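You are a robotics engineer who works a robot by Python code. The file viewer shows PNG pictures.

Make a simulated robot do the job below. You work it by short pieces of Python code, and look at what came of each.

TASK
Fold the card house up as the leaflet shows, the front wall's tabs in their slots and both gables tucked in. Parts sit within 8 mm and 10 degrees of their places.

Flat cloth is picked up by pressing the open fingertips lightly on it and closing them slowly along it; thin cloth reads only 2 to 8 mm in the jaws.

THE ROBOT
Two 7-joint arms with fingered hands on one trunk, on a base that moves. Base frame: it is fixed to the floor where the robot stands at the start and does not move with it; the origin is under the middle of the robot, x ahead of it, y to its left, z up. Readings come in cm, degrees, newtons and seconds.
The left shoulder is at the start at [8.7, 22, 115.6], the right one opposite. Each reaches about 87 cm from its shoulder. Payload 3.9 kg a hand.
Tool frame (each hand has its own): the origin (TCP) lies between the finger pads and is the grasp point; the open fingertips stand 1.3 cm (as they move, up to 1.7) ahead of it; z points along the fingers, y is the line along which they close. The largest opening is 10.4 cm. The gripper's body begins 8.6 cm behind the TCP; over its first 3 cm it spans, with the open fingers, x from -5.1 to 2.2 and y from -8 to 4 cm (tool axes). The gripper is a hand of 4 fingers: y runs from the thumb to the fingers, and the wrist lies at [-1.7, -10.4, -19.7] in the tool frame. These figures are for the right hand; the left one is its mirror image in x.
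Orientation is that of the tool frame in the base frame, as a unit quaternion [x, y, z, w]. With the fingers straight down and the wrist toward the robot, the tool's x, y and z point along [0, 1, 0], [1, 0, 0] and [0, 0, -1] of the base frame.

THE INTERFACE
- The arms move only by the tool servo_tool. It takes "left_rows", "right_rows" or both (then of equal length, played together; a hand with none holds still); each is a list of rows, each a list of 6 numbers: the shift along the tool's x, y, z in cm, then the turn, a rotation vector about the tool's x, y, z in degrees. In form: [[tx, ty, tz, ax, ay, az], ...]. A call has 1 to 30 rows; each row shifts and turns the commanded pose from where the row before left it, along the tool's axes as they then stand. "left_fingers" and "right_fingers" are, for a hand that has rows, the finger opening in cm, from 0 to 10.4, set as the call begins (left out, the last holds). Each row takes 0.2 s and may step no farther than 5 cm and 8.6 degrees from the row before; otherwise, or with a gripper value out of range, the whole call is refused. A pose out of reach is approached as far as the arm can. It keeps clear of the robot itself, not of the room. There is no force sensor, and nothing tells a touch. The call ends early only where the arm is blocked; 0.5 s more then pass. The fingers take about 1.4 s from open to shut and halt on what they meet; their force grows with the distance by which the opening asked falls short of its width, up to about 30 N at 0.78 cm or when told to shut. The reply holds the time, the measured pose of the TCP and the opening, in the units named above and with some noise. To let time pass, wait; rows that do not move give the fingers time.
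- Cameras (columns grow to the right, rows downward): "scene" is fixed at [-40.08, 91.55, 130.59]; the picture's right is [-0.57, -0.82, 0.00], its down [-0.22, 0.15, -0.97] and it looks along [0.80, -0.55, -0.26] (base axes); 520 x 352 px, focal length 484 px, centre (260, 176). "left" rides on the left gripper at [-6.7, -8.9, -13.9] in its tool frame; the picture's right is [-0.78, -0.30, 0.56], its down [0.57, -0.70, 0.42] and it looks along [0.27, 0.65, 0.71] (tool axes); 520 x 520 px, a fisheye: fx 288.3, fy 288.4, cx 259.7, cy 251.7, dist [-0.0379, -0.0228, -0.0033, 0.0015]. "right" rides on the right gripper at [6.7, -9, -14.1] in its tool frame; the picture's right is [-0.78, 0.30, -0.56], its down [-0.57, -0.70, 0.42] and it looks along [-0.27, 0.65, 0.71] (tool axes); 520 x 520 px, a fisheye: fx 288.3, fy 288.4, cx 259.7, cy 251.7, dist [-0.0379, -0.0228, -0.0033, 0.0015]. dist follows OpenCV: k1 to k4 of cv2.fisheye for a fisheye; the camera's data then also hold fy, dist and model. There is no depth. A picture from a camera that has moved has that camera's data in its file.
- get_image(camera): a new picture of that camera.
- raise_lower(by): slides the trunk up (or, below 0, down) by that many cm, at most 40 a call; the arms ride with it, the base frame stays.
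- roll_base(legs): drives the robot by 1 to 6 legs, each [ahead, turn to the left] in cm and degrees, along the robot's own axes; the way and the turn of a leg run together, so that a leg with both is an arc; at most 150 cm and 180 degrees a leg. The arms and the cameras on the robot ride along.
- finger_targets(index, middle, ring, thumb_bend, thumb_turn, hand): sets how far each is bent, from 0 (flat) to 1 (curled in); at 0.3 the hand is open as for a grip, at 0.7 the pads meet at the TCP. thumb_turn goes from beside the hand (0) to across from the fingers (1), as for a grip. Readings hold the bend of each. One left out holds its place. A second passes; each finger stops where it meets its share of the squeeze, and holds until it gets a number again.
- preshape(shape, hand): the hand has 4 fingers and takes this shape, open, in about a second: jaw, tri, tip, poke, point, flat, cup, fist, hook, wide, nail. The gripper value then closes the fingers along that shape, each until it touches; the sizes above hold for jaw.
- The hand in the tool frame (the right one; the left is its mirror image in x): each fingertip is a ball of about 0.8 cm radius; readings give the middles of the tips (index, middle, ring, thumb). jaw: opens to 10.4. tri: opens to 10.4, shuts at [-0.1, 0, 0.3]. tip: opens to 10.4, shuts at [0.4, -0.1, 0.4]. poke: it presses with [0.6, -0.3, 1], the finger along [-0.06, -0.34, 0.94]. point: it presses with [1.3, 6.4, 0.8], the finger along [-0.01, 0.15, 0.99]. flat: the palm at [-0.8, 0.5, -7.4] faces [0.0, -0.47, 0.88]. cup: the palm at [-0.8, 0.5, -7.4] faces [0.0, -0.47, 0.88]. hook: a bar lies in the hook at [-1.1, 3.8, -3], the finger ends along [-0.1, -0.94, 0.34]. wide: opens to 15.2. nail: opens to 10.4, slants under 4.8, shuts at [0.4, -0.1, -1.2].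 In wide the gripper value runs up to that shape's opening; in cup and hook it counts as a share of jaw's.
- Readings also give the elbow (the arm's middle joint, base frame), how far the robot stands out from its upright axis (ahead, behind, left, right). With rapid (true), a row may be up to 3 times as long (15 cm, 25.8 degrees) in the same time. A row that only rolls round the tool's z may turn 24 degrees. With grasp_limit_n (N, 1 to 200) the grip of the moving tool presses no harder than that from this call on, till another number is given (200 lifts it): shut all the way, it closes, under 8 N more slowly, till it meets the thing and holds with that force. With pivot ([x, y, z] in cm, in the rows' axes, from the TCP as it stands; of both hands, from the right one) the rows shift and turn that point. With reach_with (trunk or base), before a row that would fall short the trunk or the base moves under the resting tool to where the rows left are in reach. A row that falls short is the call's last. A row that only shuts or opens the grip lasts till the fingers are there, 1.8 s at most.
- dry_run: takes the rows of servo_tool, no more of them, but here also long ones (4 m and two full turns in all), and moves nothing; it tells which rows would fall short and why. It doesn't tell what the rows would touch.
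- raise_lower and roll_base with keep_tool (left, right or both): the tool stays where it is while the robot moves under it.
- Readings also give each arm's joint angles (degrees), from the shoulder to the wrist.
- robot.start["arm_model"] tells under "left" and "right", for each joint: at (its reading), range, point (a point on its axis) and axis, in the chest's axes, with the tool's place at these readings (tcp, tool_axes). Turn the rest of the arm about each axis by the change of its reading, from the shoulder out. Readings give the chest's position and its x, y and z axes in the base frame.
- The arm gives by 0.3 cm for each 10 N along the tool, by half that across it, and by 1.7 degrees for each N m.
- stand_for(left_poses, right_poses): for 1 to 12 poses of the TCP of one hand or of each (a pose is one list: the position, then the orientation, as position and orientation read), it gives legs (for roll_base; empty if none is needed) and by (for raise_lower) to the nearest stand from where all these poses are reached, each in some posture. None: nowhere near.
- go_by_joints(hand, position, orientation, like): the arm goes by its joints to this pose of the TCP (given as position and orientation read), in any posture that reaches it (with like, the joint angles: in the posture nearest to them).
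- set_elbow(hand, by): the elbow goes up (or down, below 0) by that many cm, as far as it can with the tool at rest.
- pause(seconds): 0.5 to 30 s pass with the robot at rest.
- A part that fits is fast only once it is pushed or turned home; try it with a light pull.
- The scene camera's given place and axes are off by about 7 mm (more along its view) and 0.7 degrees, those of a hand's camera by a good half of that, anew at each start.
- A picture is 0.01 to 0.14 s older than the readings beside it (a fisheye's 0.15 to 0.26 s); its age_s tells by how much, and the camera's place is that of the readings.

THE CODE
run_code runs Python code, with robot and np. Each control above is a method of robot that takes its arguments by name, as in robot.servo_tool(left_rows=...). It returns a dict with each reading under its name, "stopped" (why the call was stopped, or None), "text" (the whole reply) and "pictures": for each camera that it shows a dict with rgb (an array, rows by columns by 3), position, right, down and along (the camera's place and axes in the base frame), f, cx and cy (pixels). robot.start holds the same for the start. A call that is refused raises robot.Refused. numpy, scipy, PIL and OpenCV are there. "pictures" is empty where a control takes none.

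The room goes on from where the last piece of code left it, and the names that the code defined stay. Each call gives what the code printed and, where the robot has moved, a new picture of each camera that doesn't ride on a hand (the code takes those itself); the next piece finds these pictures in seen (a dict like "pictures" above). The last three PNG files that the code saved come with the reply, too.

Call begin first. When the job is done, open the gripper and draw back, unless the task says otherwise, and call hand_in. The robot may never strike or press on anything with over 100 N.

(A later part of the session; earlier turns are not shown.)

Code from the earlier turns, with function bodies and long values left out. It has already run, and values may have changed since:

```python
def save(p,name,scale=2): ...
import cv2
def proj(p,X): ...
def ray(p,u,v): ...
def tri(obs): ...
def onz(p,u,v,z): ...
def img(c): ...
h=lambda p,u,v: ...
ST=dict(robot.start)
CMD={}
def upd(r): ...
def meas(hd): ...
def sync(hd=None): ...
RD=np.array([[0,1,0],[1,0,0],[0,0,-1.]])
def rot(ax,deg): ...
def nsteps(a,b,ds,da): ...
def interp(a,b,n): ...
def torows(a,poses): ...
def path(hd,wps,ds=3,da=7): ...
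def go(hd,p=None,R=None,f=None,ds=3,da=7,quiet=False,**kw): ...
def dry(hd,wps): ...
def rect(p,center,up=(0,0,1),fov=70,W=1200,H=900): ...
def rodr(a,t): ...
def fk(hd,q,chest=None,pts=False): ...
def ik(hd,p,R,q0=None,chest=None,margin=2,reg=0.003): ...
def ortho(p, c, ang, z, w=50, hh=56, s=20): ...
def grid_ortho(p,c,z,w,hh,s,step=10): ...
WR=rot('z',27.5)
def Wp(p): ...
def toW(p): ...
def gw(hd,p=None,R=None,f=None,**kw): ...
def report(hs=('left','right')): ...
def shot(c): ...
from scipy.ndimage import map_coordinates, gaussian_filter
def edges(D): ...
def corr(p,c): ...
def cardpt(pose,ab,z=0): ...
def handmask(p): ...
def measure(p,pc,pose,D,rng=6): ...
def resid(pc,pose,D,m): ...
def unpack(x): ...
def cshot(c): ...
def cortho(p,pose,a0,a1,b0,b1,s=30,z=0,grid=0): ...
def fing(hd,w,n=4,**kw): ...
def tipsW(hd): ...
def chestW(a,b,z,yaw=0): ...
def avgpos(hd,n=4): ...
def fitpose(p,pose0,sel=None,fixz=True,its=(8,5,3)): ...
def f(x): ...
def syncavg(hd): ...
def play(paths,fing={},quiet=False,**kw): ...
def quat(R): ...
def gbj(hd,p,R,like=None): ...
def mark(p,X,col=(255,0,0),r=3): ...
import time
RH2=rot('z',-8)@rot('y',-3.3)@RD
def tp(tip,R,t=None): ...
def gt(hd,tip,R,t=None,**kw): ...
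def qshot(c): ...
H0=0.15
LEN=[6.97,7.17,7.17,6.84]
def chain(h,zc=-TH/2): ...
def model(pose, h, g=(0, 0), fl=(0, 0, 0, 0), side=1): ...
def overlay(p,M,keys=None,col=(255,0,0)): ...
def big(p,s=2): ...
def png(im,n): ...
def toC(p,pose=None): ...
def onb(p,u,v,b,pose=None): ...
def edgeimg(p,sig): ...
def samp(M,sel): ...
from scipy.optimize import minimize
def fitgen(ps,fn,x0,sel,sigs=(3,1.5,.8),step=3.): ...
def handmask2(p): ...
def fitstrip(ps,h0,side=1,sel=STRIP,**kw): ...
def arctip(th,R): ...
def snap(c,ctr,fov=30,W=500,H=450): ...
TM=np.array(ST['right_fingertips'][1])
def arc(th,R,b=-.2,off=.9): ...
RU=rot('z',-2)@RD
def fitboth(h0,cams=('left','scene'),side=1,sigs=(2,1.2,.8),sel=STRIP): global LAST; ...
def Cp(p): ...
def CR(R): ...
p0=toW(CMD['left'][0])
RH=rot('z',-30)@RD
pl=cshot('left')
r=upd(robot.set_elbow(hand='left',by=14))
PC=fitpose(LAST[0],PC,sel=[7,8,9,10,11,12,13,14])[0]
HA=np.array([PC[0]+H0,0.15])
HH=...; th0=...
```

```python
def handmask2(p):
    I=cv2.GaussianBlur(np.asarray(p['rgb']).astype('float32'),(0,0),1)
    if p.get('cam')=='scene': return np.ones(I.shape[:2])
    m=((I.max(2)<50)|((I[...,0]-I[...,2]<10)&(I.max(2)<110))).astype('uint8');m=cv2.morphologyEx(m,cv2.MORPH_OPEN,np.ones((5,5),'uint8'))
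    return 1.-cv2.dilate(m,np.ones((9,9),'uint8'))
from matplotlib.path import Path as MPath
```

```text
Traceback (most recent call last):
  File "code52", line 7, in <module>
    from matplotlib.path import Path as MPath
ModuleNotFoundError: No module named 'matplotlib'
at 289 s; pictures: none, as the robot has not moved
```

```python
def visible(p,A,M):
    o=p['position'];vis=np.ones(len(A),bool)
    for k,v in M.items():
        if k.startswith('slot'): continue
        n=np.cross(v[1]-v[0],v[2]-v[1]);n/=np.linalg.norm(n);d=A-o
        t=((v[0]-o)@n)/(d@n+1e-9);X=o+d*t[:,None];ins=(t>0)&((1-t)*np.linalg.norm(d,axis=1)>.6)
        for i in range(len(v)): ins&=np.cross(v[(i+1)%len(v)]-v[i],X-v[i])@n>-.02
        vis&=~ins
    return vis
ALL={'back':[0,2],'roof1':[0,2],'roof2':[0,2],'front':[0,1,2],'floor':[2],'slot0':[2],'slot1':[2],'slot2':[2],'gableL':[1,2],'gableR':[1,2],
     'flapLf':[0,1,2,3],'flapRf':[0,1,2,3],'flapLb':[0,1,2,3],'flapRb':[0,1,2,3]}
# state vector: x,y,th,z, A1..A4, gL,gR, fLb,fLf,fRb,fRf
def smodel(s,side=1): return model(s[:4],np.diff(np.r_[0,s[4:8]]),s[8:10],s[10:14],side)
SC=np.array([.15,.15,.6,.1]+[2.5]*10)
def fitS(ps,s0,free,sigs=(4,2,1),side=1,sel=ALL,prior=0.05):
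    s=np.array(s0,float);free=list(free);masks=[handmask2(p) for p in ps]
    for sg in sigs:
        G=[edgeimg(p,sg) for p in ps];M=smodel(s,side);A,T=samp(M,sel);V=[visible(p,A,M) for p in ps]
        def cost(x):
            ss=s.copy();ss[free]+=x*SC[free];A,T=samp(smodel(ss,side),sel);c=prior*(((ss-s0)/SC)**2).sum()
            for p,(gx,gy),mk,vi in zip(ps,G,masks,V):
                a=A[vi];u=proj(p,a);t=proj(p,a+T[vi])-u;t/=np.linalg.norm(t,axis=1)[:,None]+1e-9;co=u[:,::-1].T
                g=np.abs(map_coordinates(gx,co,order=1)*t[:,1]-map_coordinates(gy,co,order=1)*t[:,0])*map_coordinates(mk,co,order=1)
                c-=np.sqrt(g*sg+1).sum()
            return c
        n=len(free);x=minimize(cost,np.zeros(n),method='Nelder-Mead',options=dict(initial_simplex=np.vstack([np.zeros(n),np.eye(n)*sg*.6]),xatol=.03,fatol=.03,maxfev=120*n,adaptive=True)).x
        s[free]+=x*SC[free]
    return s
def overlay(p,M,keys=None,col=(255,0,0)):
    im=np.asarray(p['rgb']).copy()
    for k,v in M.items():
        if keys and not k.startswith(tuple(keys)): continue
        for i in range(len(v)):
            pts=np.linspace(v[i],v[(i+1)%len(v)],12)
            if ((pts-p['position'])@p['along']).min()<0.5: continue
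            u=(proj(p,pts)*16).astype('int32');vi=visible(p,pts,M)
            for j in range(11):
                if vi[j] and vi[j+1]: cv2.line(im,tuple(map(int,u[j])),tuple(map(int,u[j+1])),col,1,cv2.LINE_AA,4)
    return im
def show(s): print('pose',s[:4],'h',np.diff(np.r_[0,s[4:8]]).round(1),'A',s[4:8].round(1),'g',s[8:10].round(),'fl',s[10:].round())
t0=time.time()
S=np.r_[-2.5,-.2,-5,.28,np.cumsum([110,12,5,4]),np.zeros(6)]
S=fitS([LAST[0]],S,[0,1,2],sigs=(6,4,2));S=fitS([LAST[0]],S,[0,1,2,4,5,6],sigs=(2,1));show(S);print(time.time()-t0)
png(overlay(big(LAST[0]),smodel(S)),'a.png');print(tipsW('left'),ST['left_grip_width'])
```

```text
Traceback (most recent call last):
  File "code53", line 44, in <module>
    S=fitS([LAST[0]],S,[0,1,2],sigs=(6,4,2));S=fitS([LAST[0]],S,[0,1,2,4,5,6],sigs=(2,1));show(S);print(time.time()-t0)
  File "code53", line 27, in fitS
    n=len(free);x=minimize(cost,np.zeros(n),method='Nelder-Mead',options=dict(initial_simplex=np.vstack([np.zeros(n),np.eye(n)*sg*.6]),xatol=.03,fatol=.03,maxfev=120*n,adaptive=True)).x
                  ~~~~~~~~^^^^^^^^^^^^^^^^^^^^^^^^^^^^^^^^^^^^^^^^^^^^^^^^^^^^^^^^^^^^^^^^^^^^^^^^^^^^^^^^^^^^^^^^^^^^^^^^^^^^^^^^^^^^^^^^^^^^^^^^^^^^^^^^^^^^^^^^^^^^^^^^^^^^^^^^^^^^^
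  File "code53", line 23, in cost
    a=A[vi];u=proj(p,a);t=proj(p,a+T[vi])-u;t/=np.linalg.norm(t,axis=1)[:,None]+1e-9;co=u[:,::-1].T
      ~^^^^
IndexError: boolean index did not match indexed array along axis 0; size of axis is 287 but size of corresponding boolean axis is 288
at 289 s; pictures: none, as the robot has not moved
```

```python
def samp(M,sel):
    A=[];T=[]
    for k,idx in sel.items():
        v=M[k]
        for i in idx:
            a,b=v[i],v[(i+1)%len(v)];L=np.linalg.norm(b-a);n=max(2,int(L/.6+.4321))
            s=(.06+.88*np.arange(n)/(n-1))[:,None];A.append(a+(b-a)*s);T.append(np.repeat(((b-a)/L*.1)[None],n,0))
    return np.vstack(A),np.vstack(T)
t0=time.time()
S=np.r_[-2.5,-.2,-5,.28,np.cumsum([110,12,5,4]),np.zeros(6)]
S=fitS([LAST[0]],S,[0,1,2],sigs=(6,4,2));S=fitS([LAST[0]],S,[0,1,2,4,5,6],sigs=(2,1));show(S);print(time.time()-t0)
png(overlay(big(LAST[0]),smodel(S)),'a.png');print(tipsW('left'),ST['left_grip_width'])
```

```text
pose [-3.2  -0.14 -4.27  0.28] h [107.8  16.3   4.3   2.6] A [107.8 124.1 128.4 131. ] g [0. 0.] fl [0. 0. 0. 0.]
2.161186456680298
[[-5.86 13.12  1.24]
 [-4.82 14.85  1.3 ]
 [-3.62 16.57  1.51]
 [-9.82 16.72  1.19]] 3.64
at 289 s; pictures: a.png
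```

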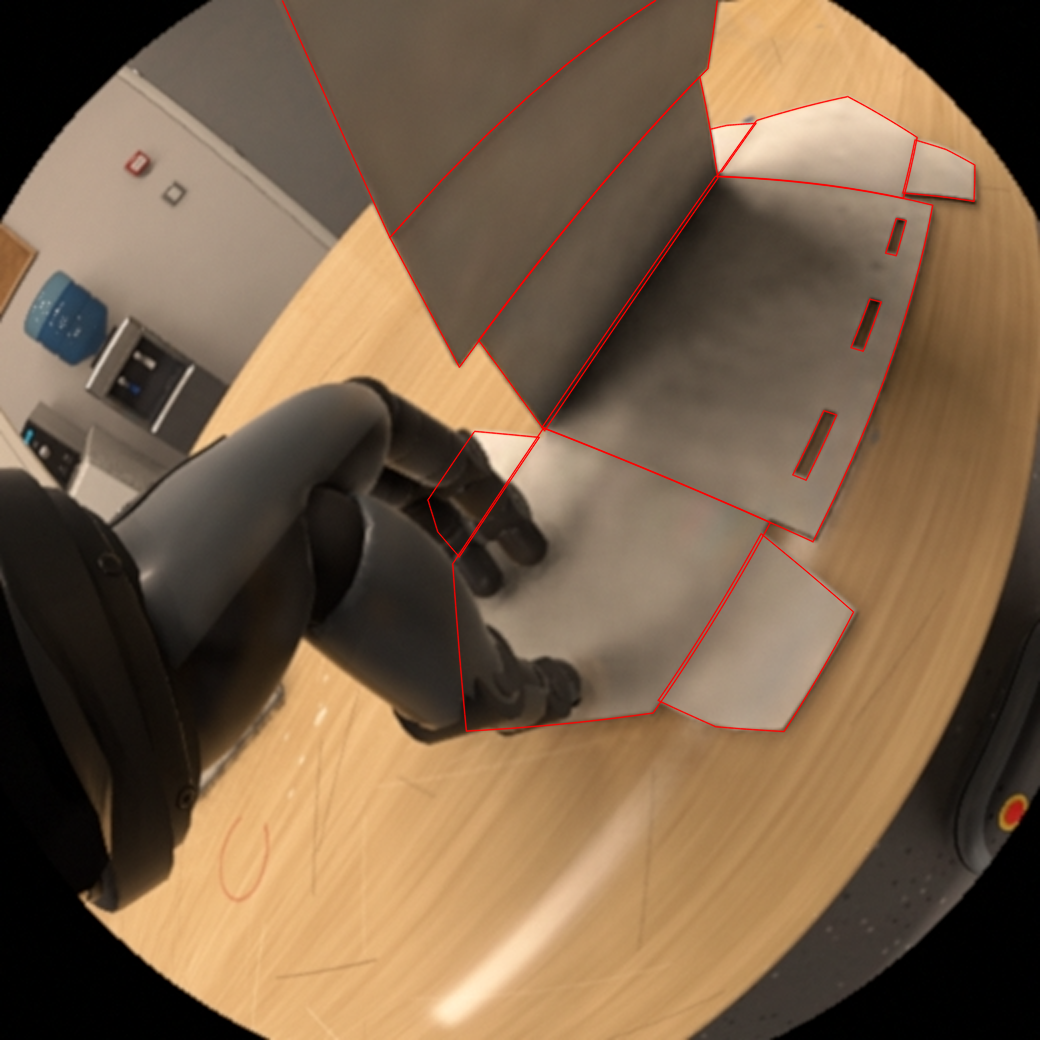

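```python
def look(cams=('left',),wait=.6):
    global LAST
    if wait: upd(robot.pause(seconds=max(.5,wait)))
    LAST=[qshot(c) for c in cams];return LAST
def setS(s):
    global S,PC,HA,HH
    S=s;PC=s[:4].copy();HA=np.array([PC[0]+H0,0.15]);HH=np.diff(np.r_[0,s[4:8]]);show(s)
setS(S)
pp=[tp(arc(t,24,-2.5),RU,TM) for t in np.linspace(120,78,8)]
play({'right':path('right',pp,ds=2)})
look(('left','scene'),1.0)
s=S.copy();s[4:8]=np.cumsum([86,6,2,2])
s=fitS(LAST[:1],s,[0,1,2],sigs=(4,2));s=fitS(LAST,s,[4,5,6,7],sigs=(5,3));s=fitS(LAST,s,[0,1,2,4,5,6,7],sigs=(1.5,1));setS(s)
png(overlay(big(LAST[0]),smodel(S)),'a.png');png(overlay(rect(LAST[1],Wp([-3,0,14]),fov=18,W=900,H=900),smodel(S)),'b.png')
```

```text
pose [-3.2  -0.14 -4.27  0.28] h [107.8  16.3   4.3   2.6] A [107.8 124.1 128.4 131. ] g [0. 0.] fl [0. 0. 0. 0.]
right W [ 1.13 -1.36 23.99] err [-0.16 -0.03  0.1 ] 0.3deg w 11.43 q [89, 47, -67, 106, 64, -88, 78] t 291.9
pose [-3.23 -0.01 -4.42  0.28] h [71.4 10.2  2.7 -3.9] A [71.4 81.6 84.3 80.4] g [0. 0.] fl [0. 0. 0. 0.]
at 293 s; pictures: scene, a.png, b.png
```

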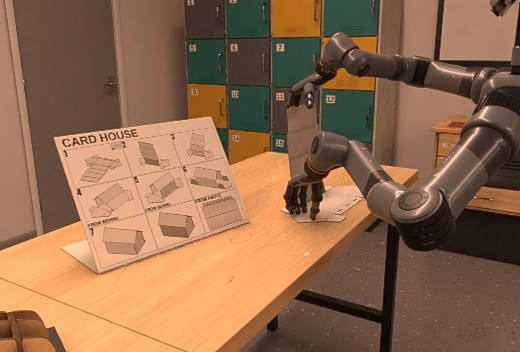

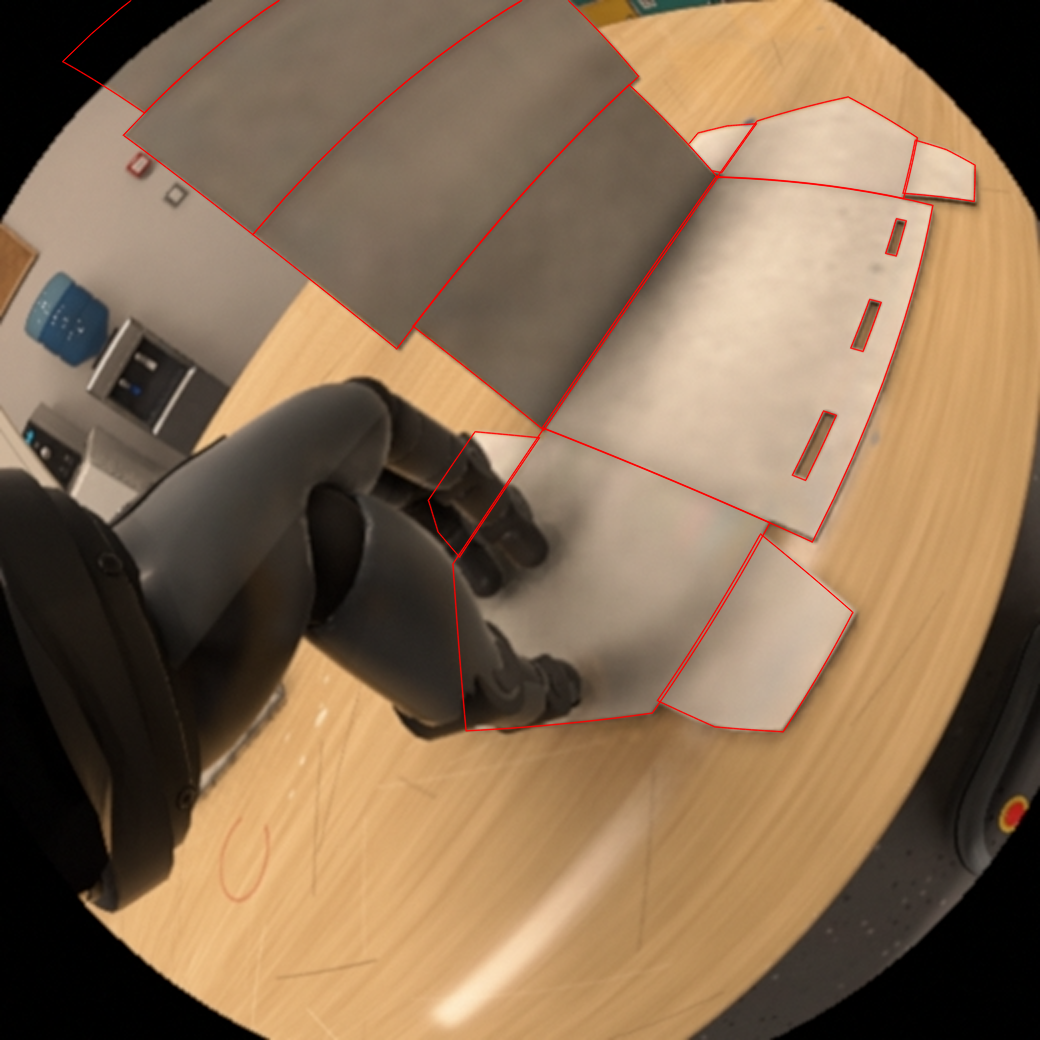

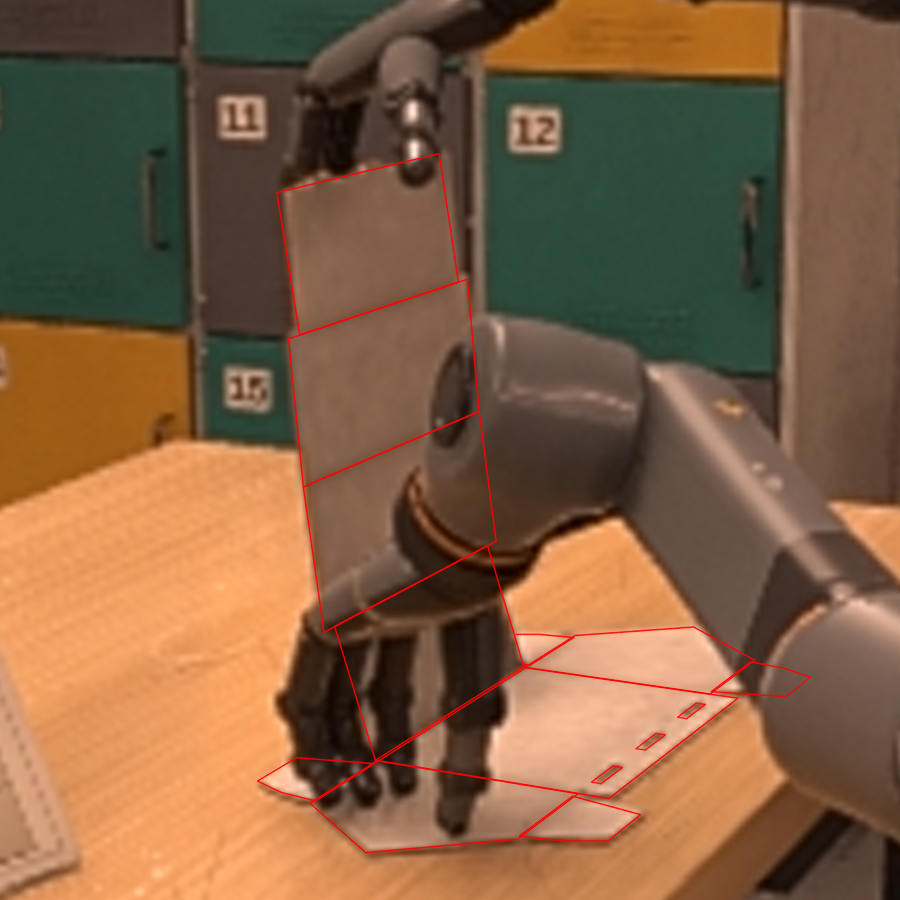

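```python
def gpose(h,k,s,bg,sense,tau,pose=None):
    # TCP pose (W) gripping panel k at distance s from its crease, lateral bg
    pose=PC if pose is None else pose
    P,A=chain(h,zc=0.15);a=np.radians(A[k]);t=np.array([np.cos(a),0,np.sin(a)]);n=np.array([-np.sin(a),0,np.cos(a)])
    p=np.array([P[k][0],bg,P[k][1]])+s*t;y=n*sense;z=np.cos(np.radians(tau))*np.array([0,1,0])+np.sin(np.radians(tau))*t
    Rz=rot('z',pose[2]);return Rz@p+[pose[0],pose[1],0],Rz@np.c_[np.cross(y,z),y,z]
def ikmulti(hd,p,R,seeds):
    out=[]
    for q0 in seeds:
        q,e=ik(hd,Wp(p),WR@R,q0);out.append((e,q))
    return out
seqs={'roof2':(2,[[72,10,3,0],[100,10,3,0],[128,10,3,0],[80,50,3,0],[80,85,3,0],[80,40,60,0],[75,35,118,0]]),
      'front':(3,[[72,10,3,0],[100,10,3,0],[128,10,3,0],[80,50,3,0],[80,85,3,0],[80,40,60,0],[75,35,118,0],[85,48,80,50],[85,48,80,85],[90,50,80,50]])}
for nm,(k,hs) in seqs.items():
  for sense in(1,-1):
    for tau in(-25,0,25):
        q=np.array([20,45,-25,125,45,-40,70.]);row=[]
        order=hs[::-1] if sense==1 else hs
        for h in order:
            p,R=gpose(h,k,3.5,-7,sense,tau);q,e=ik('right',Wp(p),WR@R,q)
            w=p+R@[-1.7,-10.4,-19.7];el=toW(fk('right',q,pts=True)[2][3])
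            row.append('%d:e%.1f wz%d ez%d q5-7 %d,%d,%d'%(sum(h[:k+1]),e,w[2],el[2],q[4],q[5],q[6]))
        print(nm,sense,tau,' | '.join(row))
```

```text
roof2 1 -25 228:e0.0 wz10 ez2 q5-7 47,-37,108 | 180:e0.0 wz23 ez3 q5-7 53,-83,162 | 168:e0.0 wz21 ez3 q5-7 57,-88,168 | 133:e8.8 wz29 ez4 q5-7 72,-112,169 | 141:e6.2 wz26 ez1 q5-7 58,-112,169 | 113:e2.5 wz30 ez39 q5-7 161,-70,169 | 85:e7.9 wz26 ez31 q5-7 161,-112,169
roof2 1 0 228:e0.0 wz16 ez7 q5-7 65,-49,104 | 180:e0.0 wz23 ez11 q5-7 92,-76,142 | 168:e0.0 wz20 ez11 q5-7 96,-79,147 | 133:e0.0 wz23 ez15 q5-7 123,-92,169 | 141:e0.0 wz21 ez13 q5-7 117,-84,166 | 113:e0.0 wz22 ez24 q5-7 152,-87,169 | 85:e4.8 wz18 ez25 q5-7 161,-112,169
roof2 1 25 228:e0.0 wz23 ez12 q5-7 77,-67,94 | 180:e0.0 wz23 ez15 q5-7 108,-92,119 | 168:e0.0 wz18 ez13 q5-7 113,-93,123 | 133:e0.0 wz17 ez15 q5-7 135,-106,146 | 141:e0.0 wz16 ez13 q5-7 130,-99,142 | 113:e0.0 wz14 ez14 q5-7 145,-108,162 | 85:e2.3 wz9 ez19 q5-7 161,-112,169
roof2 -1 -25 85:e0.0 wz25 ez12 q5-7 59,-47,76 | 113:e0.0 wz19 ez7 q5-7 36,-27,60 | 141:e0.0 wz8 ez8 q5-7 22,11,40 | 133:e0.0 wz12 ez7 q5-7 28,-1,49 | 168:e0.0 wz0 ez7 q5-7 12,42,31 | 180:e0.0 wz2 ez7 q5-7 11,48,29 | 228:e0.0 wz0 ez8 q5-7 -2,93,2
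roof2 -1 0 85:e0.0 wz16 ez7 q5-7 72,-29,68 | 113:e0.0 wz11 ez2 q5-7 95,-33,11 | 141:e0.0 wz3 ez1 q5-7 117,-60,-39 | 133:e0.0 wz6 ez1 q5-7 111,-51,-24 | 168:e0.0 wz0 ez1 q5-7 124,-82,-68 | 180:e0.0 wz2 ez2 q5-7 126,-86,-74 | 228:e0.0 wz5 ez7 q5-7 125,-112,-120
roof2 -1 25 85:e0.0 wz8 ez11 q5-7 54,17,103 | 113:e0.0 wz3 ez11 q5-7 36,43,93 | 141:e0.0 wz-1 ez10 q5-7 19,68,80 | 133:e0.0 wz0 ez10 q5-7 25,62,88 | 168:e0.0 wz-2 ez10 q5-7 9,90,69 | 180:e0.0 wz2 ez12 q5-7 6,96,66 | 228:e0.0 wz11 ez18 q5-7 -13,112,27
front 1 -25 270:e0.0 wz-6 ez8 q5-7 37,39,96 | 298:e0.0 wz-8 ez7 q5-7 26,62,91 | 263:e0.0 wz-3 ez9 q5-7 40,30,97 | 228:e0.0 wz5 ez6 q5-7 36,-14,123 | 180:e2.8 wz23 ez3 q5-7 25,-112,135 | 168:e4.0 wz23 ez1 q5-7 35,-112,148 | 133:e12.3 wz34 ez2 q5-7 72,-112,169 | 141:e9.4 wz31 ez1 q5-7 70,-112,169 | 113:e5.6 wz36 ez40 q5-7 161,-71,169 | 85:e10.5 wz33 ez34 q5-7 161,-112,169
front 1 0 270:e0.0 wz1 ez12 q5-7 47,11,77 | 298:e0.0 wz-1 ez11 q5-7 34,34,70 | 263:e0.0 wz4 ez11 q5-7 42,2,87 | 228:e0.0 wz11 ez14 q5-7 59,-24,113 | 180:e0.0 wz23 ez20 q5-7 102,-55,144 | 168:e0.0 wz21 ez20 q5-7 109,-58,148 | 133:e0.0 wz28 ez22 q5-7 139,-79,169 | 141:e0.0 wz26 ez24 q5-7 137,-68,163 | 113:e1.0 wz29 ez29 q5-7 161,-83,169 | 85:e7.6 wz25 ez28 q5-7 161,-112,169
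front 1 25 270:e0.0 wz10 ez8 q5-7 37,-28,68 | 298:e0.0 wz6 ez7 q5-7 28,-2,52 | 263:e0.0 wz12 ez9 q5-7 40,-34,77 | 228:e0.0 wz17 ez11 q5-7 71,-61,92 | 180:e0.0 wz23 ez14 q5-7 110,-87,124 | 168:e0.0 wz19 ez13 q5-7 116,-88,128 | 133:e0.0 wz22 ez15 q5-7 142,-100,154 | 141:e0.0 wz20 ez14 q5-7 137,-93,149 | 113:e0.0 wz21 ez16 q5-7 152,-101,169 | 85:e4.7 wz16 ez22 q5-7 161,-112,169
front -1 -25 85:e0.0 wz32 ez15 q5-7 63,-54,81 | 113:e0.0 wz25 ez18 q5-7 7,-18,110 | 141:e0.0 wz13 ez9 q5-7 -18,11,73 | 133:e0.0 wz18 ez9 q5-7 -6,-3,85 | 168:e0.0 wz2 ez5 q5-7 -13,42,47 | 180:e0.0 wz2 ez4 q5-7 -14,49,42 | 228:e0.0 wz-6 ez4 q5-7 -19,98,5 | 263:e0.0 wz-3 ez6 q5-7 -35,111,-24 | 298:e0.0 wz4 ez10 q5-7 -50,112,-54 | 270:e0.0 wz-3 ez6 q5-7 -38,112,-33
front -1 0 85:e0.0 wz23 ez9 q5-7 67,-35,79 | 113:e0.0 wz17 ez13 q5-7 57,2,66 | 141:e0.0 wz8 ez15 q5-7 30,38,53 | 133:e0.0 wz11 ez14 q5-7 39,27,62 | 168:e0.0 wz0 ez11 q5-7 14,61,44 | 180:e0.0 wz2 ez11 q5-7 10,66,42 | 228:e0.0 wz0 ez11 q5-7 -8,98,9 | 263:e0.0 wz5 ez13 q5-7 -27,94,-16 | 298:e0.0 wz11 ez16 q5-7 -42,86,-37 | 270:e0.0 wz5 ez13 q5-7 -31,93,-22
front -1 25 85:e0.0 wz15 ez4 q5-7 83,-22,63 | 113:e0.0 wz10 ez0 q5-7 111,-48,7 | 141:e0.0 wz2 ez1 q5-7 127,-79,-28 | 133:e0.0 wz6 ez1 q5-7 123,-68,-18 | 168:e0.0 wz-1 ez1 q5-7 129,-101,-53 | 180:e0.0 wz2 ez2 q5-7 129,-106,-59 | 228:e0.0 wz6 ez11 q5-7 137,-112,-123 | 263:e0.0 wz13 ez9 q5-7 120,-105,-142 | 298:e0.0 wz18 ez9 q5-7 100,-95,-161 | 270:e0.0 wz13 ez9 q5-7 116,-102,-147
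at 293 s; pictures: none, as the robot has not moved
```

```python
cl=CMD['left']
r=upd(robot.roll_base(legs=[[-5,0]],keep_tool='both'));print(r['stopped'],toW(ST['chest position']));syncavg('left');syncavg('right');report()
go('left',*cl)
look();s=fitS(LAST,S,[0,1,2,4,5,6],sigs=(2,1));setS(s)
print([ (t,ik('right',*tp(arc(t,23,-2),RU,TM))[1]) for t in(120,135,145)])
```

```text
None [-64.51   0.01  30.09]
left W [-7.57 15.26  1.61] err [0. 0. 0.] 0.0deg w 3.59 q [26, 54, -34, 118, 48, -65, 21] t 294.8
right W [ 1.19 -1.46 24.07] err [0. 0. 0.] 0.0deg w 11.51 q [90, 42, -68, 93, 63, -84, 71] t 294.8
left W [-7.47 15.25  1.61] err [ 0.   -0.11  0.51] 0.3deg w 3.64 q [27, 53, -34, 117, 48, -65, 21] t 295.3
pose [-3.1  -0.08 -4.15  0.28] h [72.8  8.2  1.9 -2.6] A [72.8 81.  82.9 80.4] g [0. 0.] fl [0. 0. 0. 0.]
[(120, 0.001494062309776042), (135, 0.0018742958908297513), (145, 0.10828214261800102)]
at 296 s; pictures: scene
```

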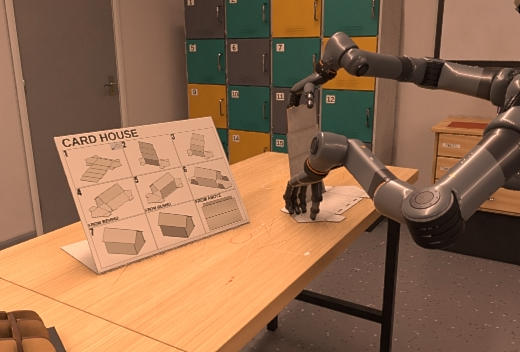

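```python
HA0=HA.copy();HA=HA0+[-.3,0]
play({'right':[tp(arc(t,np.interp(t,[78,120,144],[24,23.3,23]),-2),RU,TM) for t in np.linspace(83,144,12)]})
pk=qshot('left');pk2=qshot('left')
play({'right':[tp(arc(t,24,-2),RU,TM) for t in np.linspace(137,86,8)]})
look(('left','scene'),1.0)
s=S.copy();s[4:8]=np.cumsum([130,16,5,2]);s=fitS([pk2],s,[0,1,2],sigs=(5,3));s=fitS([pk2],s,[0,1,2,4,5],sigs=(4,2,1));show(s)
png(overlay(big(pk2),smodel(s)),'c.png')
s[4:8]=np.cumsum([88,10,2,0]);s=fitS(LAST[:1],s,[0,1,2,4,5,6],sigs=(5,3,1.5,1));setS(s)
png(overlay(big(LAST[0]),smodel(S)),'a.png');png(overlay(rect(LAST[1],Wp([-3,0,14]),fov=18,W=900,H=900),smodel(S)),'b.png')
```

```text
right W [-22.93  -0.82  15.01] err [-0.07  0.    0.16] 0.1deg w 11.51 q [70, 48, -66, 144, 49, -106, 102] t 298.8
right W [-2.15 -0.9  24.55] err [ 0.06 -0.07  0.07] 0.3deg w 11.52 q [85, 42, -62, 101, 59, -90, 74] t 300.9
pose [-3.13 -0.12 -4.46  0.28] h [125.   23.4   2.6   2. ] A [125.  148.4 151.  153. ] g [0. 0.] fl [0. 0. 0. 0.]
pose [-3.19 -0.12 -4.34  0.28] h [85.5  9.   2.1  3.4] A [ 85.5  94.5  96.6 100. ] g [0. 0.] fl [0. 0. 0. 0.]
at 302 s; pictures: scene, c.png, a.png, b.png
```

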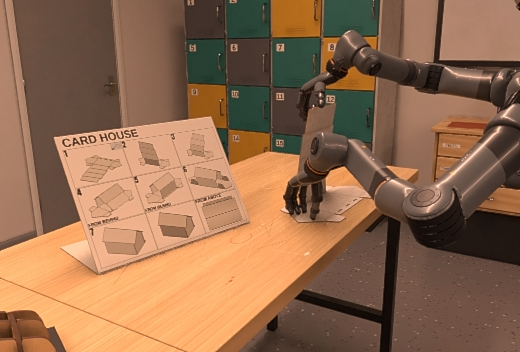

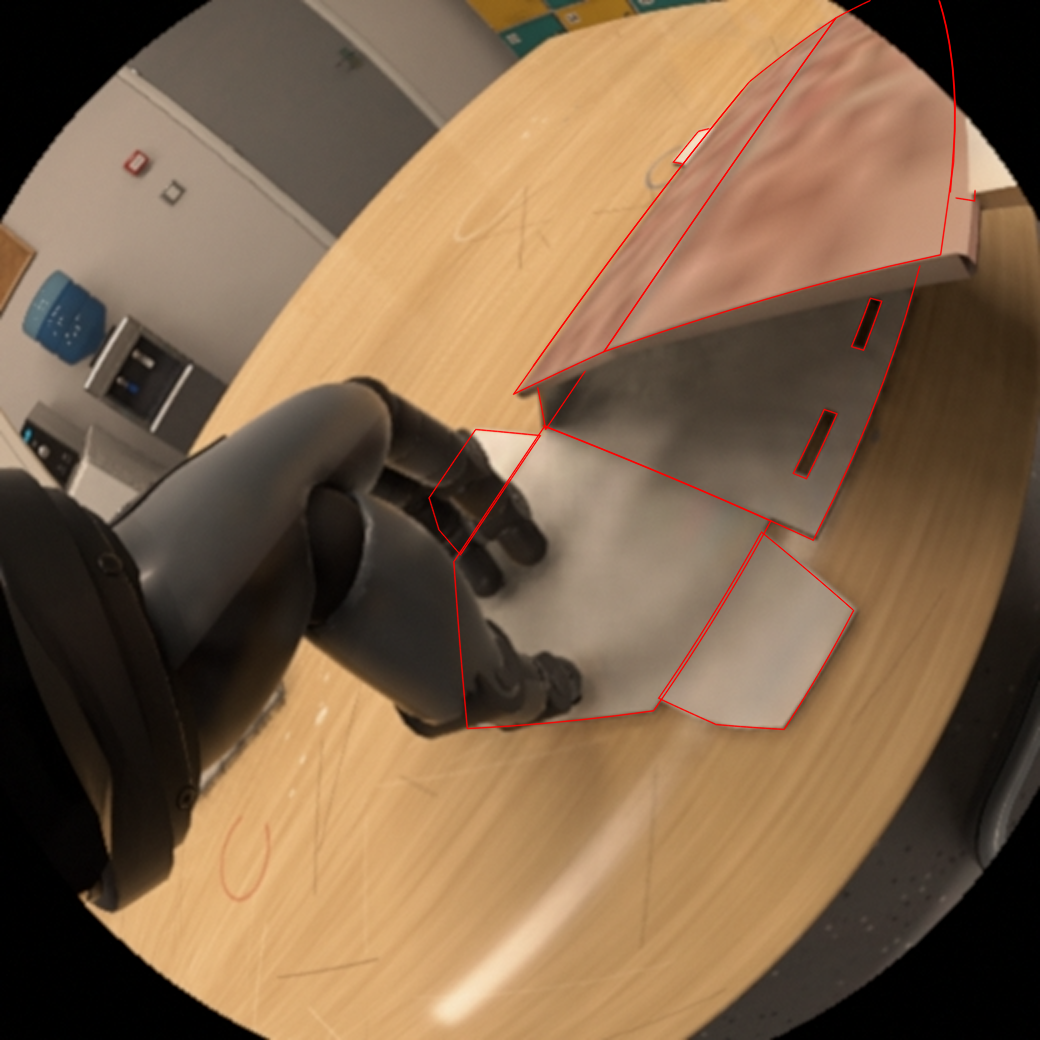

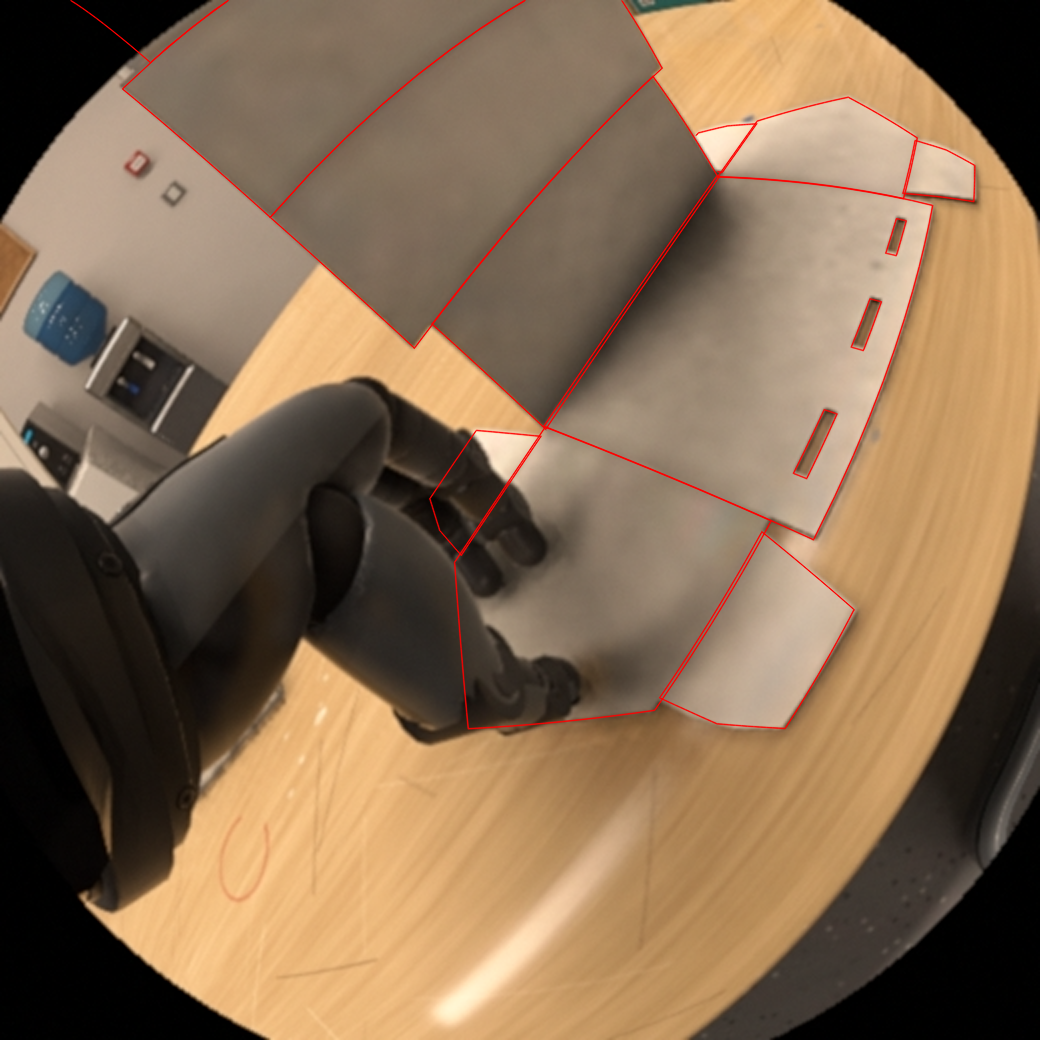

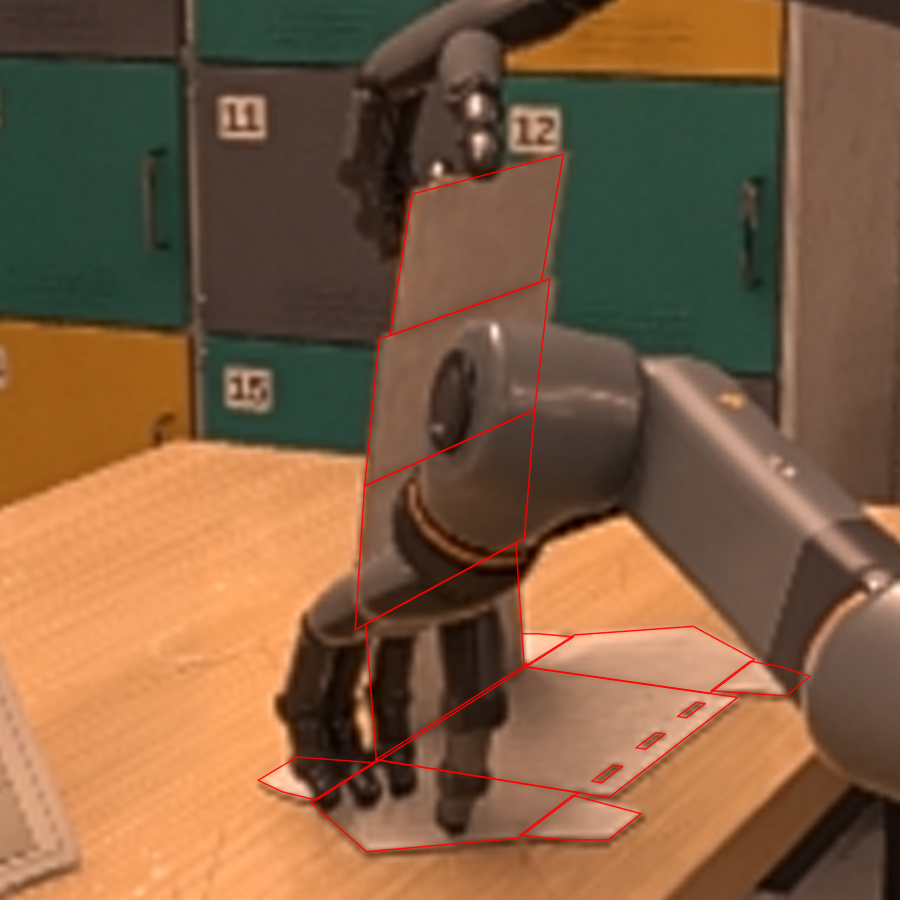

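```python
p0=toW(CMD['right'][0])
gw('right',p0+[3,0,0],RU,quiet=True);gw('right',p0+[4,-3,8],RU,quiet=True);gw('right',[4,-22,30],rot('z',30)@RD)
upd(robot.preshape(shape='poke',hand='right'));upd(robot.pause(seconds=2));print(ST['right_fingertips'],ST['right_bend'])
WG=0.045  # strip weight per cm in units of k
def equil(mx,k,s,F,phi,h0=None):
    # mx: max fold so far; force F on panel k at s, phi>0 leans toward the crease
    h=np.array(h0 if h0 is not None else .72*np.maximum(mx-7,0),float)
    for it in range(400):
        P,A=chain(h,0.15);a=np.radians(A[k]);t=np.array([np.cos(a),np.sin(a)]);n=np.array([-t[1],t[0]]);C=P[k]+s*t
        f=F*(n*np.cos(np.radians(phi))-t*np.sin(np.radians(phi)));M=np.zeros(4)
        for i in range(4):
            if i<=k: d=C-P[i];M[i]=d[0]*f[1]-d[1]*f[0]
            for j in range(i,4): M[i]-=WG*LEN[j]*((P[j][0]+P[j+1][0])/2-P[i][0])
        rest=.72*np.maximum(mx-7,0);hn=rest+M;hn=np.where(hn>np.maximum(mx,7),(M-5.04)/.28,hn)
        h=h+.15*(hn-h)
    return h,C,n,t,P
MX=np.array([125.,18,9,7])
print(equil(MX,1,6,0,0)[0])
for phi in(0,15,30):
    for F in(1,2,2.5,3,3.5):
        h,C,n,t,P=equil(MX,1,6,F,phi);print(phi,F,h.round(),C,P[-1])
```

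```text
right W [  4.09 -22.11  29.96] err [ 0.09 -0.11 -0.04] 0.1deg w 11.53 q [78, 61, -45, 83, 86, -78, 8] t 306.4
[[0.59, -0.95, -0.11], [-1.14, -0.32, -4.6], [-2.95, -0.71, -5.32], [1.83, 0.05, -3.48]] [0.74, 0.93, 0.95, 1.0, 0.85]
[85.13  8.75  1.89  0.11]
0 1 [107.  31.   5.   1.] [-6.35 10.82] [-18.48  19.94]
0 2 [117.  61.   6.   1.] [-9.05  6.52] [-24.19   5.44]
0 2.5 [119.  71.   6.   1.] [-9.17  5.18] [-23.78   1.06]
0 3 [120.  80.   5.   1.] [-8.98  4.18] [-22.73  -2.24]
0 3.5 [119.  88.   5.   1.] [-8.58  3.46] [-21.36  -4.72]
15 1 [105.  28.   5.   1.] [-5.79 11.24] [-17.1   21.35]
15 2 [113.  59.   6.   1.] [-8.58  7.3 ] [-23.74   7.67]
15 2.5 [114.  70.   6.   1.] [-8.71  6.1 ] [-23.67   3.56]
15 3 [114.  79.   6.   1.] [-8.52  5.22] [-22.93   0.46]
15 3.5 [112.  88.   5.   1.] [-8.12  4.57] [-21.84  -1.91]
30 1 [102.  21.   4.   1.] [-4.56 12.  ] [-13.74  24.08]
30 2 [109.  54.   6.   1.] [-7.87  8.48] [-22.76  11.4 ]
30 2.5 [109.  64.   6.   1.] [-8.11  7.4 ] [-23.28   7.55]
30 3 [108.  74.   6.   1.] [-8.01  6.6 ] [-23.06   4.62]
30 3.5 [106.  82.   6.   1.] [-7.7  6. ] [-22.42   2.34]
at 310 s; pictures: scene
```

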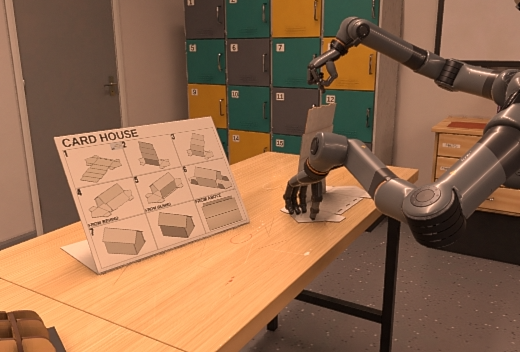

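```python
upd(robot.finger_targets(hand='right',index=.42,middle=.95,ring=.95,thumb_bend=1.0,thumb_turn=.85));upd(robot.pause(seconds=1));print(ST['right_fingertips'],ST['right_bend'])
TP=np.array(ST['right_fingertips'][0])
look();s=fitS(LAST,S,[0,1,2,4,5,6],sigs=(2,1));setS(s)
def tipc(C,n,b,gap=.8): return Cp([C[0]-n[0]*gap,b,C[1]-n[1]*gap])
RY=rot('z',80)@RD
plan=[]
for u in np.linspace(0,1,13):
    F=3.25*u;h,C,n,t,P=equil(MX,1,6-.55*u,F,25);plan.append((tipc(C,n,-5.5),CR(rot('y',35-40*u)@RY)))
    q,e=ik('right',*tp(*plan[-1],TP));print(h.round(),plan[-1][0],q.round(),round(e,2))
```

```text
[[0.98, 3.24, 0.44], [-1.14, -1.12, -4.81], [-2.89, -1.48, -5.33], [2.03, 3.28, -3.1]] [0.51, 0.95, 0.95, 1.0, 0.82]
pose [-3.12 -0.23 -4.38  0.28] h [85.5  9.6  1.9  3. ] A [ 85.5  95.1  97.  100. ] g [0. 0.] fl [0. 0. 0. 0.]
[85.  9.  2.  0.] [-2.41 -5.8  13.14] [  80.   22.  -37.   30.  101. -105.  -38.] 0.02
[90. 12.  3.  0.] [-3.87 -5.69 13.11] [ 72.  32. -40.  53. 106. -99. -30.] 0.0
[95. 14.  3.  0.] [-5.22 -5.58 12.93] [ 68.  37. -42.  66. 108. -94. -26.] 0.0
[100.  17.   4.   1.] [-6.44 -5.49 12.63] [ 66.  42. -43.  75. 108. -90. -24.] 0.0
[104.  27.   5.   1.] [-8.31 -5.35 11.81] [ 62.  46. -43.  85. 107. -85. -22.] 0.0
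[107.  38.   5.   1.] [-9.67 -5.24 10.8 ] [ 59.  50. -44.  93. 106. -81. -21.] 0.0
[109.  45.   6.   1.] [-10.45  -5.18   9.95] [ 58.  53. -45.  99. 104. -77. -21.] 0.0
[110.  52.   6.   1.] [-10.92  -5.15   9.24] [ 56.  55. -46. 103. 101. -73. -20.] 0.0
[111.  57.   6.   1.] [-11.19  -5.12   8.64] [ 55.  57. -47. 107.  99. -70. -20.] 0.0
[111.  62.   6.   1.] [-11.32  -5.11   8.13] [ 54.  59. -48. 110.  96. -66. -20.] 0.0
[111.  67.   6.   1.] [-11.36  -5.11   7.71] [ 53.  60. -49. 113.  93. -63. -19.] 0.0
[110.  71.   6.   1.] [-11.31  -5.11   7.36] [ 52.  62. -50. 116.  89. -60. -19.] 0.0
[110.  75.   6.   1.] [-11.21  -5.12   7.06] [ 52.  63. -51. 118.  86. -57. -18.] 0.0
at 313 s; pictures: scene
```

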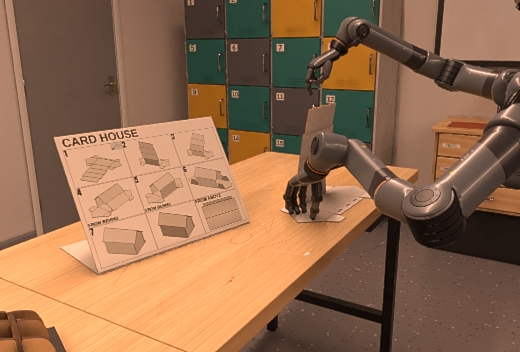

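```python
upd(robot.finger_targets(hand='right',thumb_bend=.85,thumb_turn=.9));upd(robot.finger_targets(hand='right',index=.42));upd(robot.pause(seconds=.5));print(ST['right_fingertips'],ST['right_bend'])
TP=np.array(ST['right_fingertips'][0])
def handsph(hd,tips=None):
    tips=np.array(ST[hd+'_fingertips'] if tips is None else tips,float).copy()
    if hd=='left': tips[:,0]*=-1
    out=[('wrist',[-1.7,-10.4,-19.7],5.),('flange',[-1.7,-7.1,-15.3],4.2),('cam',[6.7,-9,-14.5],2.),('cam',[4,-9.5,-17],1.5)]
    for x in(.8,-1.3,-3.5):
        for u in(0,.3,.6): out.append(('palm',[x,2.6-u*9.5,-8.6-u*7.5],1.5+u*.6))
    def seg(n,a,b,r0,r1,k=3):
        for u in np.linspace(0,1,k+1)[1:]: out.append((n,np.array(a)+(np.array(b)-np.array(a))*u,r0+(r1-r0)*u))
    for i,(n,x,dz) in enumerate((('index',1.1,0),('middle',-1.15,0),('ring',-3.4,-.3))):
        m=np.array([3.3-(.3 if i==2 else 0),-8.1+dz]);tg=tips[i,1:]
        best=None
        for pp in np.radians(np.arange(0,115,2)):
            pts=np.cumsum([[0,4.45],2.7*np.array([-np.sin(pp),np.cos(pp)]),1.9*np.array([-np.sin(1.7*pp),np.cos(1.7*pp)])],0)
            e=abs(np.linalg.norm(pts[2])-np.linalg.norm(tg-m))
            if best is None or e<best[0]: best=(e,pts)
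        pts=best[1];d=tg-m;an=np.arctan2(d[1],d[0])-np.arctan2(pts[2][1],pts[2][0]);Q=np.array([[np.cos(an),-np.sin(an)],[np.sin(an),np.cos(an)]]);pts=pts@Q.T+m
        J=[np.r_[x,m],np.r_[x,pts[0]],np.r_[(x+tips[i,0])/2,pts[1]],tips[i]]
        seg(n,J[0],J[1],1.,1.);seg(n,J[1],J[2],.95,.88);seg(n,J[2],J[3],.8,.75,1);out[-1]=(n+'tip',tips[i],.72)
    b0=np.array([.5,-2.2,-10.9]);d=tips[3]-b0;L=np.linalg.norm(d);d/=L;o=np.array([0,-1.,0]);o-=d*(o@d);o/=np.linalg.norm(o)+1e-9
    bulge=np.sqrt(max(12.6**2-L**2,0))*.42
    mp=b0+d*L*.45+o*bulge;ip=b0+d*L*.8+o*bulge*.8
    out.append(('thumb',b0,1.8));seg('thumb',b0,mp,1.8,1.35);seg('thumb',mp,ip,1.1,1.05);seg('thumb',ip,tips[3],.85,.8,1);out[-1]=('thumbtip',tips[3],.78)
    N=[o[0] for o in out];C=np.array([o[1] for o in out],float);Rr=np.array([o[2] for o in out])
    if hd=='left': C[:,0]*=-1
    return N,C,Rr
def polydist(X,v):
    n=np.cross(v[1]-v[0],v[2]-v[1]);n/=np.linalg.norm(n);ins=np.ones(len(X),bool);d=np.full(len(X),1e9)
    for i in range(len(v)):
        a,b=v[i],v[(i+1)%len(v)];e=b-a;ins&=np.cross(e,X-a)@n>=0
        u=np.clip((X-a)@e/(e@e),0,1);d=np.minimum(d,np.linalg.norm(X-a-u[:,None]*e,axis=1))
    return np.where(ins,np.abs((X-v[0])@n),d)
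def clear(hd,pose,M,sph=None,thr=1.0,skip=()):
    N,C,Rr=handsph(hd) if sph is None else sph;X=pose[0]+C@pose[1].T;res={}
    ds={k:polydist(X,v)-Rr-.1 for k,v in M.items() if not k.startswith('slot') and k not in skip};ds['table']=X[:,2]-85-Rr
    for k,d in ds.items():
        for n,dd in zip(N,d):
            if dd<thr and dd<res.get(n+'-'+k,9): res[n+'-'+k]=round(float(dd),1)
    return res
sph=handsph('right');RY=rot('z',72)@RD
plan=[]
for u in np.linspace(0,1,13):
    F=3.35*u;h,C,n,t,P=equil(MX,1,6-.45*u,F,25);plan.append((tipc(C,n,-6),CR(rot('y',27-32*u)@RY)))
    ps=tp(*plan[-1],TP);q,e=ik('right',*ps);print(h.round(),q.round(),round(e,2),clear('right',ps,model(PC,h,side=0),sph))
print(ik('right',*tp(plan[0][0]+[2,0,0],plan[0][1],TP)))
```

```text
[[1.12, 4.42, 0.39], [-1.14, -1.12, -4.81], [-2.89, -1.48, -5.33], [1.51, 1.71, -1.18]] [0.42, 0.95, 0.95, 0.9, 0.93]
[85.  9.  2.  0.] [ 70.  39. -43.  64. 105. -92. -22.] 0.0 {'index-roof1': 0.9, 'indextip-roof1': -0.0, 'thumbtip-roof1': 0.1, 'index-roof2': 0.9, 'indextip-roof2': 0.6, 'thumb-roof2': 0.5, 'thumbtip-roof2': -0.3}
[90. 12.  3.  0.] [ 67.  44. -44.  75. 105. -89. -19.] 0.0 {'indextip-roof1': -0.0, 'thumbtip-roof1': 0.2, 'indextip-roof2': 0.6, 'thumb-roof2': 0.7, 'thumbtip-roof2': -0.1}
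[95. 15.  3.  0.] [ 64.  48. -44.  83. 105. -85. -17.] 0.0 {'indextip-roof1': -0.0, 'thumbtip-roof1': 0.3, 'indextip-roof2': 0.7, 'thumb-roof2': 0.8, 'thumbtip-roof2': 0.1}
[100.  17.   4.   1.] [ 62.  51. -44.  90. 104. -81. -15.] 0.0 {'indextip-roof1': -0.0, 'thumbtip-roof1': 0.4, 'indextip-roof2': 0.7, 'thumbtip-roof2': 0.3}
[105.  29.   5.   1.] [ 59.  55. -45.  99. 103. -77. -13.] 0.0 {'indextip-roof1': -0.0, 'thumbtip-roof1': 0.8, 'indextip-roof2': 0.7, 'thumbtip-roof2': 0.7}
[108.  39.   5.   1.] [ 57.  58. -45. 105. 101. -73. -12.] 0.0 {'indextip-roof1': -0.0, 'indextip-roof2': 0.8}
[109.  47.   6.   1.] [ 55.  61. -46. 109.  98. -69. -12.] 0.0 {'indextip-roof1': -0.0, 'indextip-roof2': 0.8}
[110.  53.   6.   1.] [ 54.  62. -47. 113.  96. -66. -11.] 0.0 {'indextip-roof1': -0.0, 'indextip-roof2': 0.8}
[111.  59.   6.   1.] [ 52.  64. -48. 115.  93. -63. -11.] 0.0 {'indextip-roof1': -0.0, 'indextip-roof2': 0.9}
[111.  64.   6.   1.] [ 51.  65. -49. 118.  90. -60. -10.] 0.0 {'indextip-roof1': -0.0, 'indextip-roof2': 0.9}
[111.  69.   6.   1.] [ 51.  66. -50. 120.  87. -58.  -9.] 0.0 {'indextip-roof1': -0.0, 'indextip-roof2': 0.9}
[110.  73.   6.   1.] [ 50.  67. -50. 122.  83. -55.  -9.] 0.0 {'indextip-roof1': -0.0, 'indextip-roof2': 1.0}
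[109.  78.   6.   1.] [ 49.  68. -51. 123.  80. -53.  -8.] 0.0 {'indextip-roof1': -0.0, 'indextip-roof2': 1.0}
(array([ 73.52,  34.15, -42.68,  53.87, 102.58, -94.22, -26.55]), 0.004453377351868703)
at 316 s; pictures: scene
```

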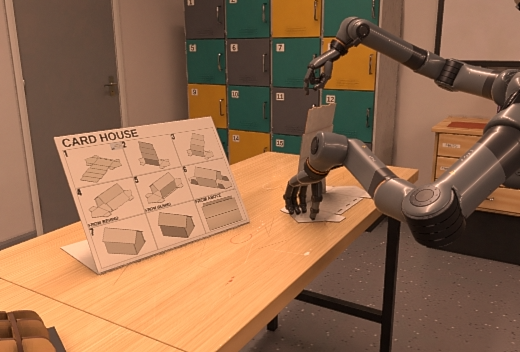

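```python
upd(robot.finger_targets(hand='right',thumb_bend=1.0,thumb_turn=.92));upd(robot.pause(seconds=.5));print(ST['right_fingertips'],ST['right_bend'])
TP=np.array(ST['right_fingertips'][0]);sph=handsph('right');RY=rot('z',76)@RD
plan=[]
for u in np.linspace(0,1,13):
    F=3.35*u;h,C,n,t,P=equil(MX,1,6-.45*u,F,25);plan.append((tipc(C,n,-6),CR(rot('y',27-32*u)@RY)))
    if u<.3: print(clear('right',tp(*plan[-1],TP),model(PC,h,side=0),sph))
def chk(hd,wps,M,sph=None,thr=1.0,skip=()):
    sph=handsph(hd) if sph is None else sph;res={};q=ST[hd+'_joint angles'];em=0
    for ps in path(hd,wps,ds=1,da=4):
        for k,v in clear(hd,ps,M,sph,thr,skip).items(): res[k]=min(v,res.get(k,9))
    for ps in path(hd,wps,ds=4,da=15):
        q,e=ik(hd,*ps,q);em=max(em,e)
    print('clear',res,'ikerr',round(em,2),q.round());return res
R0_=plan[0][1]
wps=[tp([3,-17,18],R0_,TP),tp(plan[0][0]+[2.5,-6,0],R0_,TP),tp(plan[0][0]+[2,0,0],R0_,TP)]
chk('right',wps,smodel(S,0))
```

```text
[[1.09, 4.52, 0.44], [-1.14, -1.12, -4.81], [-2.89, -1.48, -5.33], [1.4, 3.19, -2.9]] [0.41, 0.95, 0.95, 1.0, 0.96]
{'index-roof1': 0.9, 'indextip-roof1': -0.0, 'index-roof2': 0.9, 'indextip-roof2': 0.6, 'thumb-roof2': 0.5}
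{'indextip-roof1': -0.0, 'indextip-roof2': 0.6, 'thumb-roof2': 0.8}
{'indextip-roof1': -0.0, 'indextip-roof2': 0.7}
{'indextip-roof1': -0.0, 'indextip-roof2': 0.7}
clear {} ikerr 1.97 [  72.   28.  -32.   48.   93. -101.  -32.]
at 317 s; pictures: scene
```

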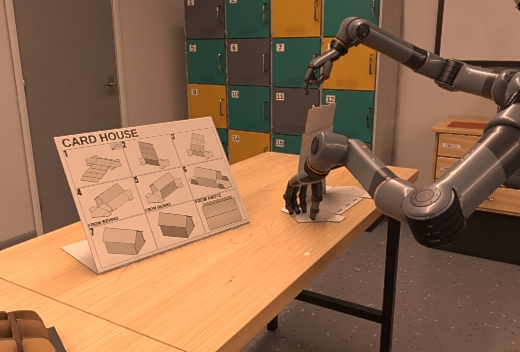

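```python
wps=[tp([-1,-18,17],R0_,TP),tp(plan[0][0]+[1.8,-6,0],R0_,TP),tp(plan[0][0]+[1.5,0,0],R0_,TP)]
chk('right',wps,smodel(S,0));r=dry('right',wps)
if 'every row' in r['text']:
    play({'right':path('right',wps,ds=2.5)})
    look(('left','right','scene'));png(overlay(big(LAST[1]),smodel(S,-1)),'a.png')
```

```text
clear {} ikerr 0.0 [ 75.  34. -44.  51. 105. -95. -31.]
every row is in reach
right fingertips at the last pose, as now bent (base frame): [[70.4, -3.8, 98.2], [75.5, -8.1, 102.5], [77.4, -8.0, 102.2], [71.7, -4.5, 101.5]]
right W [ -1.03 -11.02  13.69] err [ 0.11 -0.07  0.15] 0.3deg w 2.16 q [76, 34, -46, 50, 107, -95, -32] t 320.4
at 321 s; pictures: scene, a.png
```

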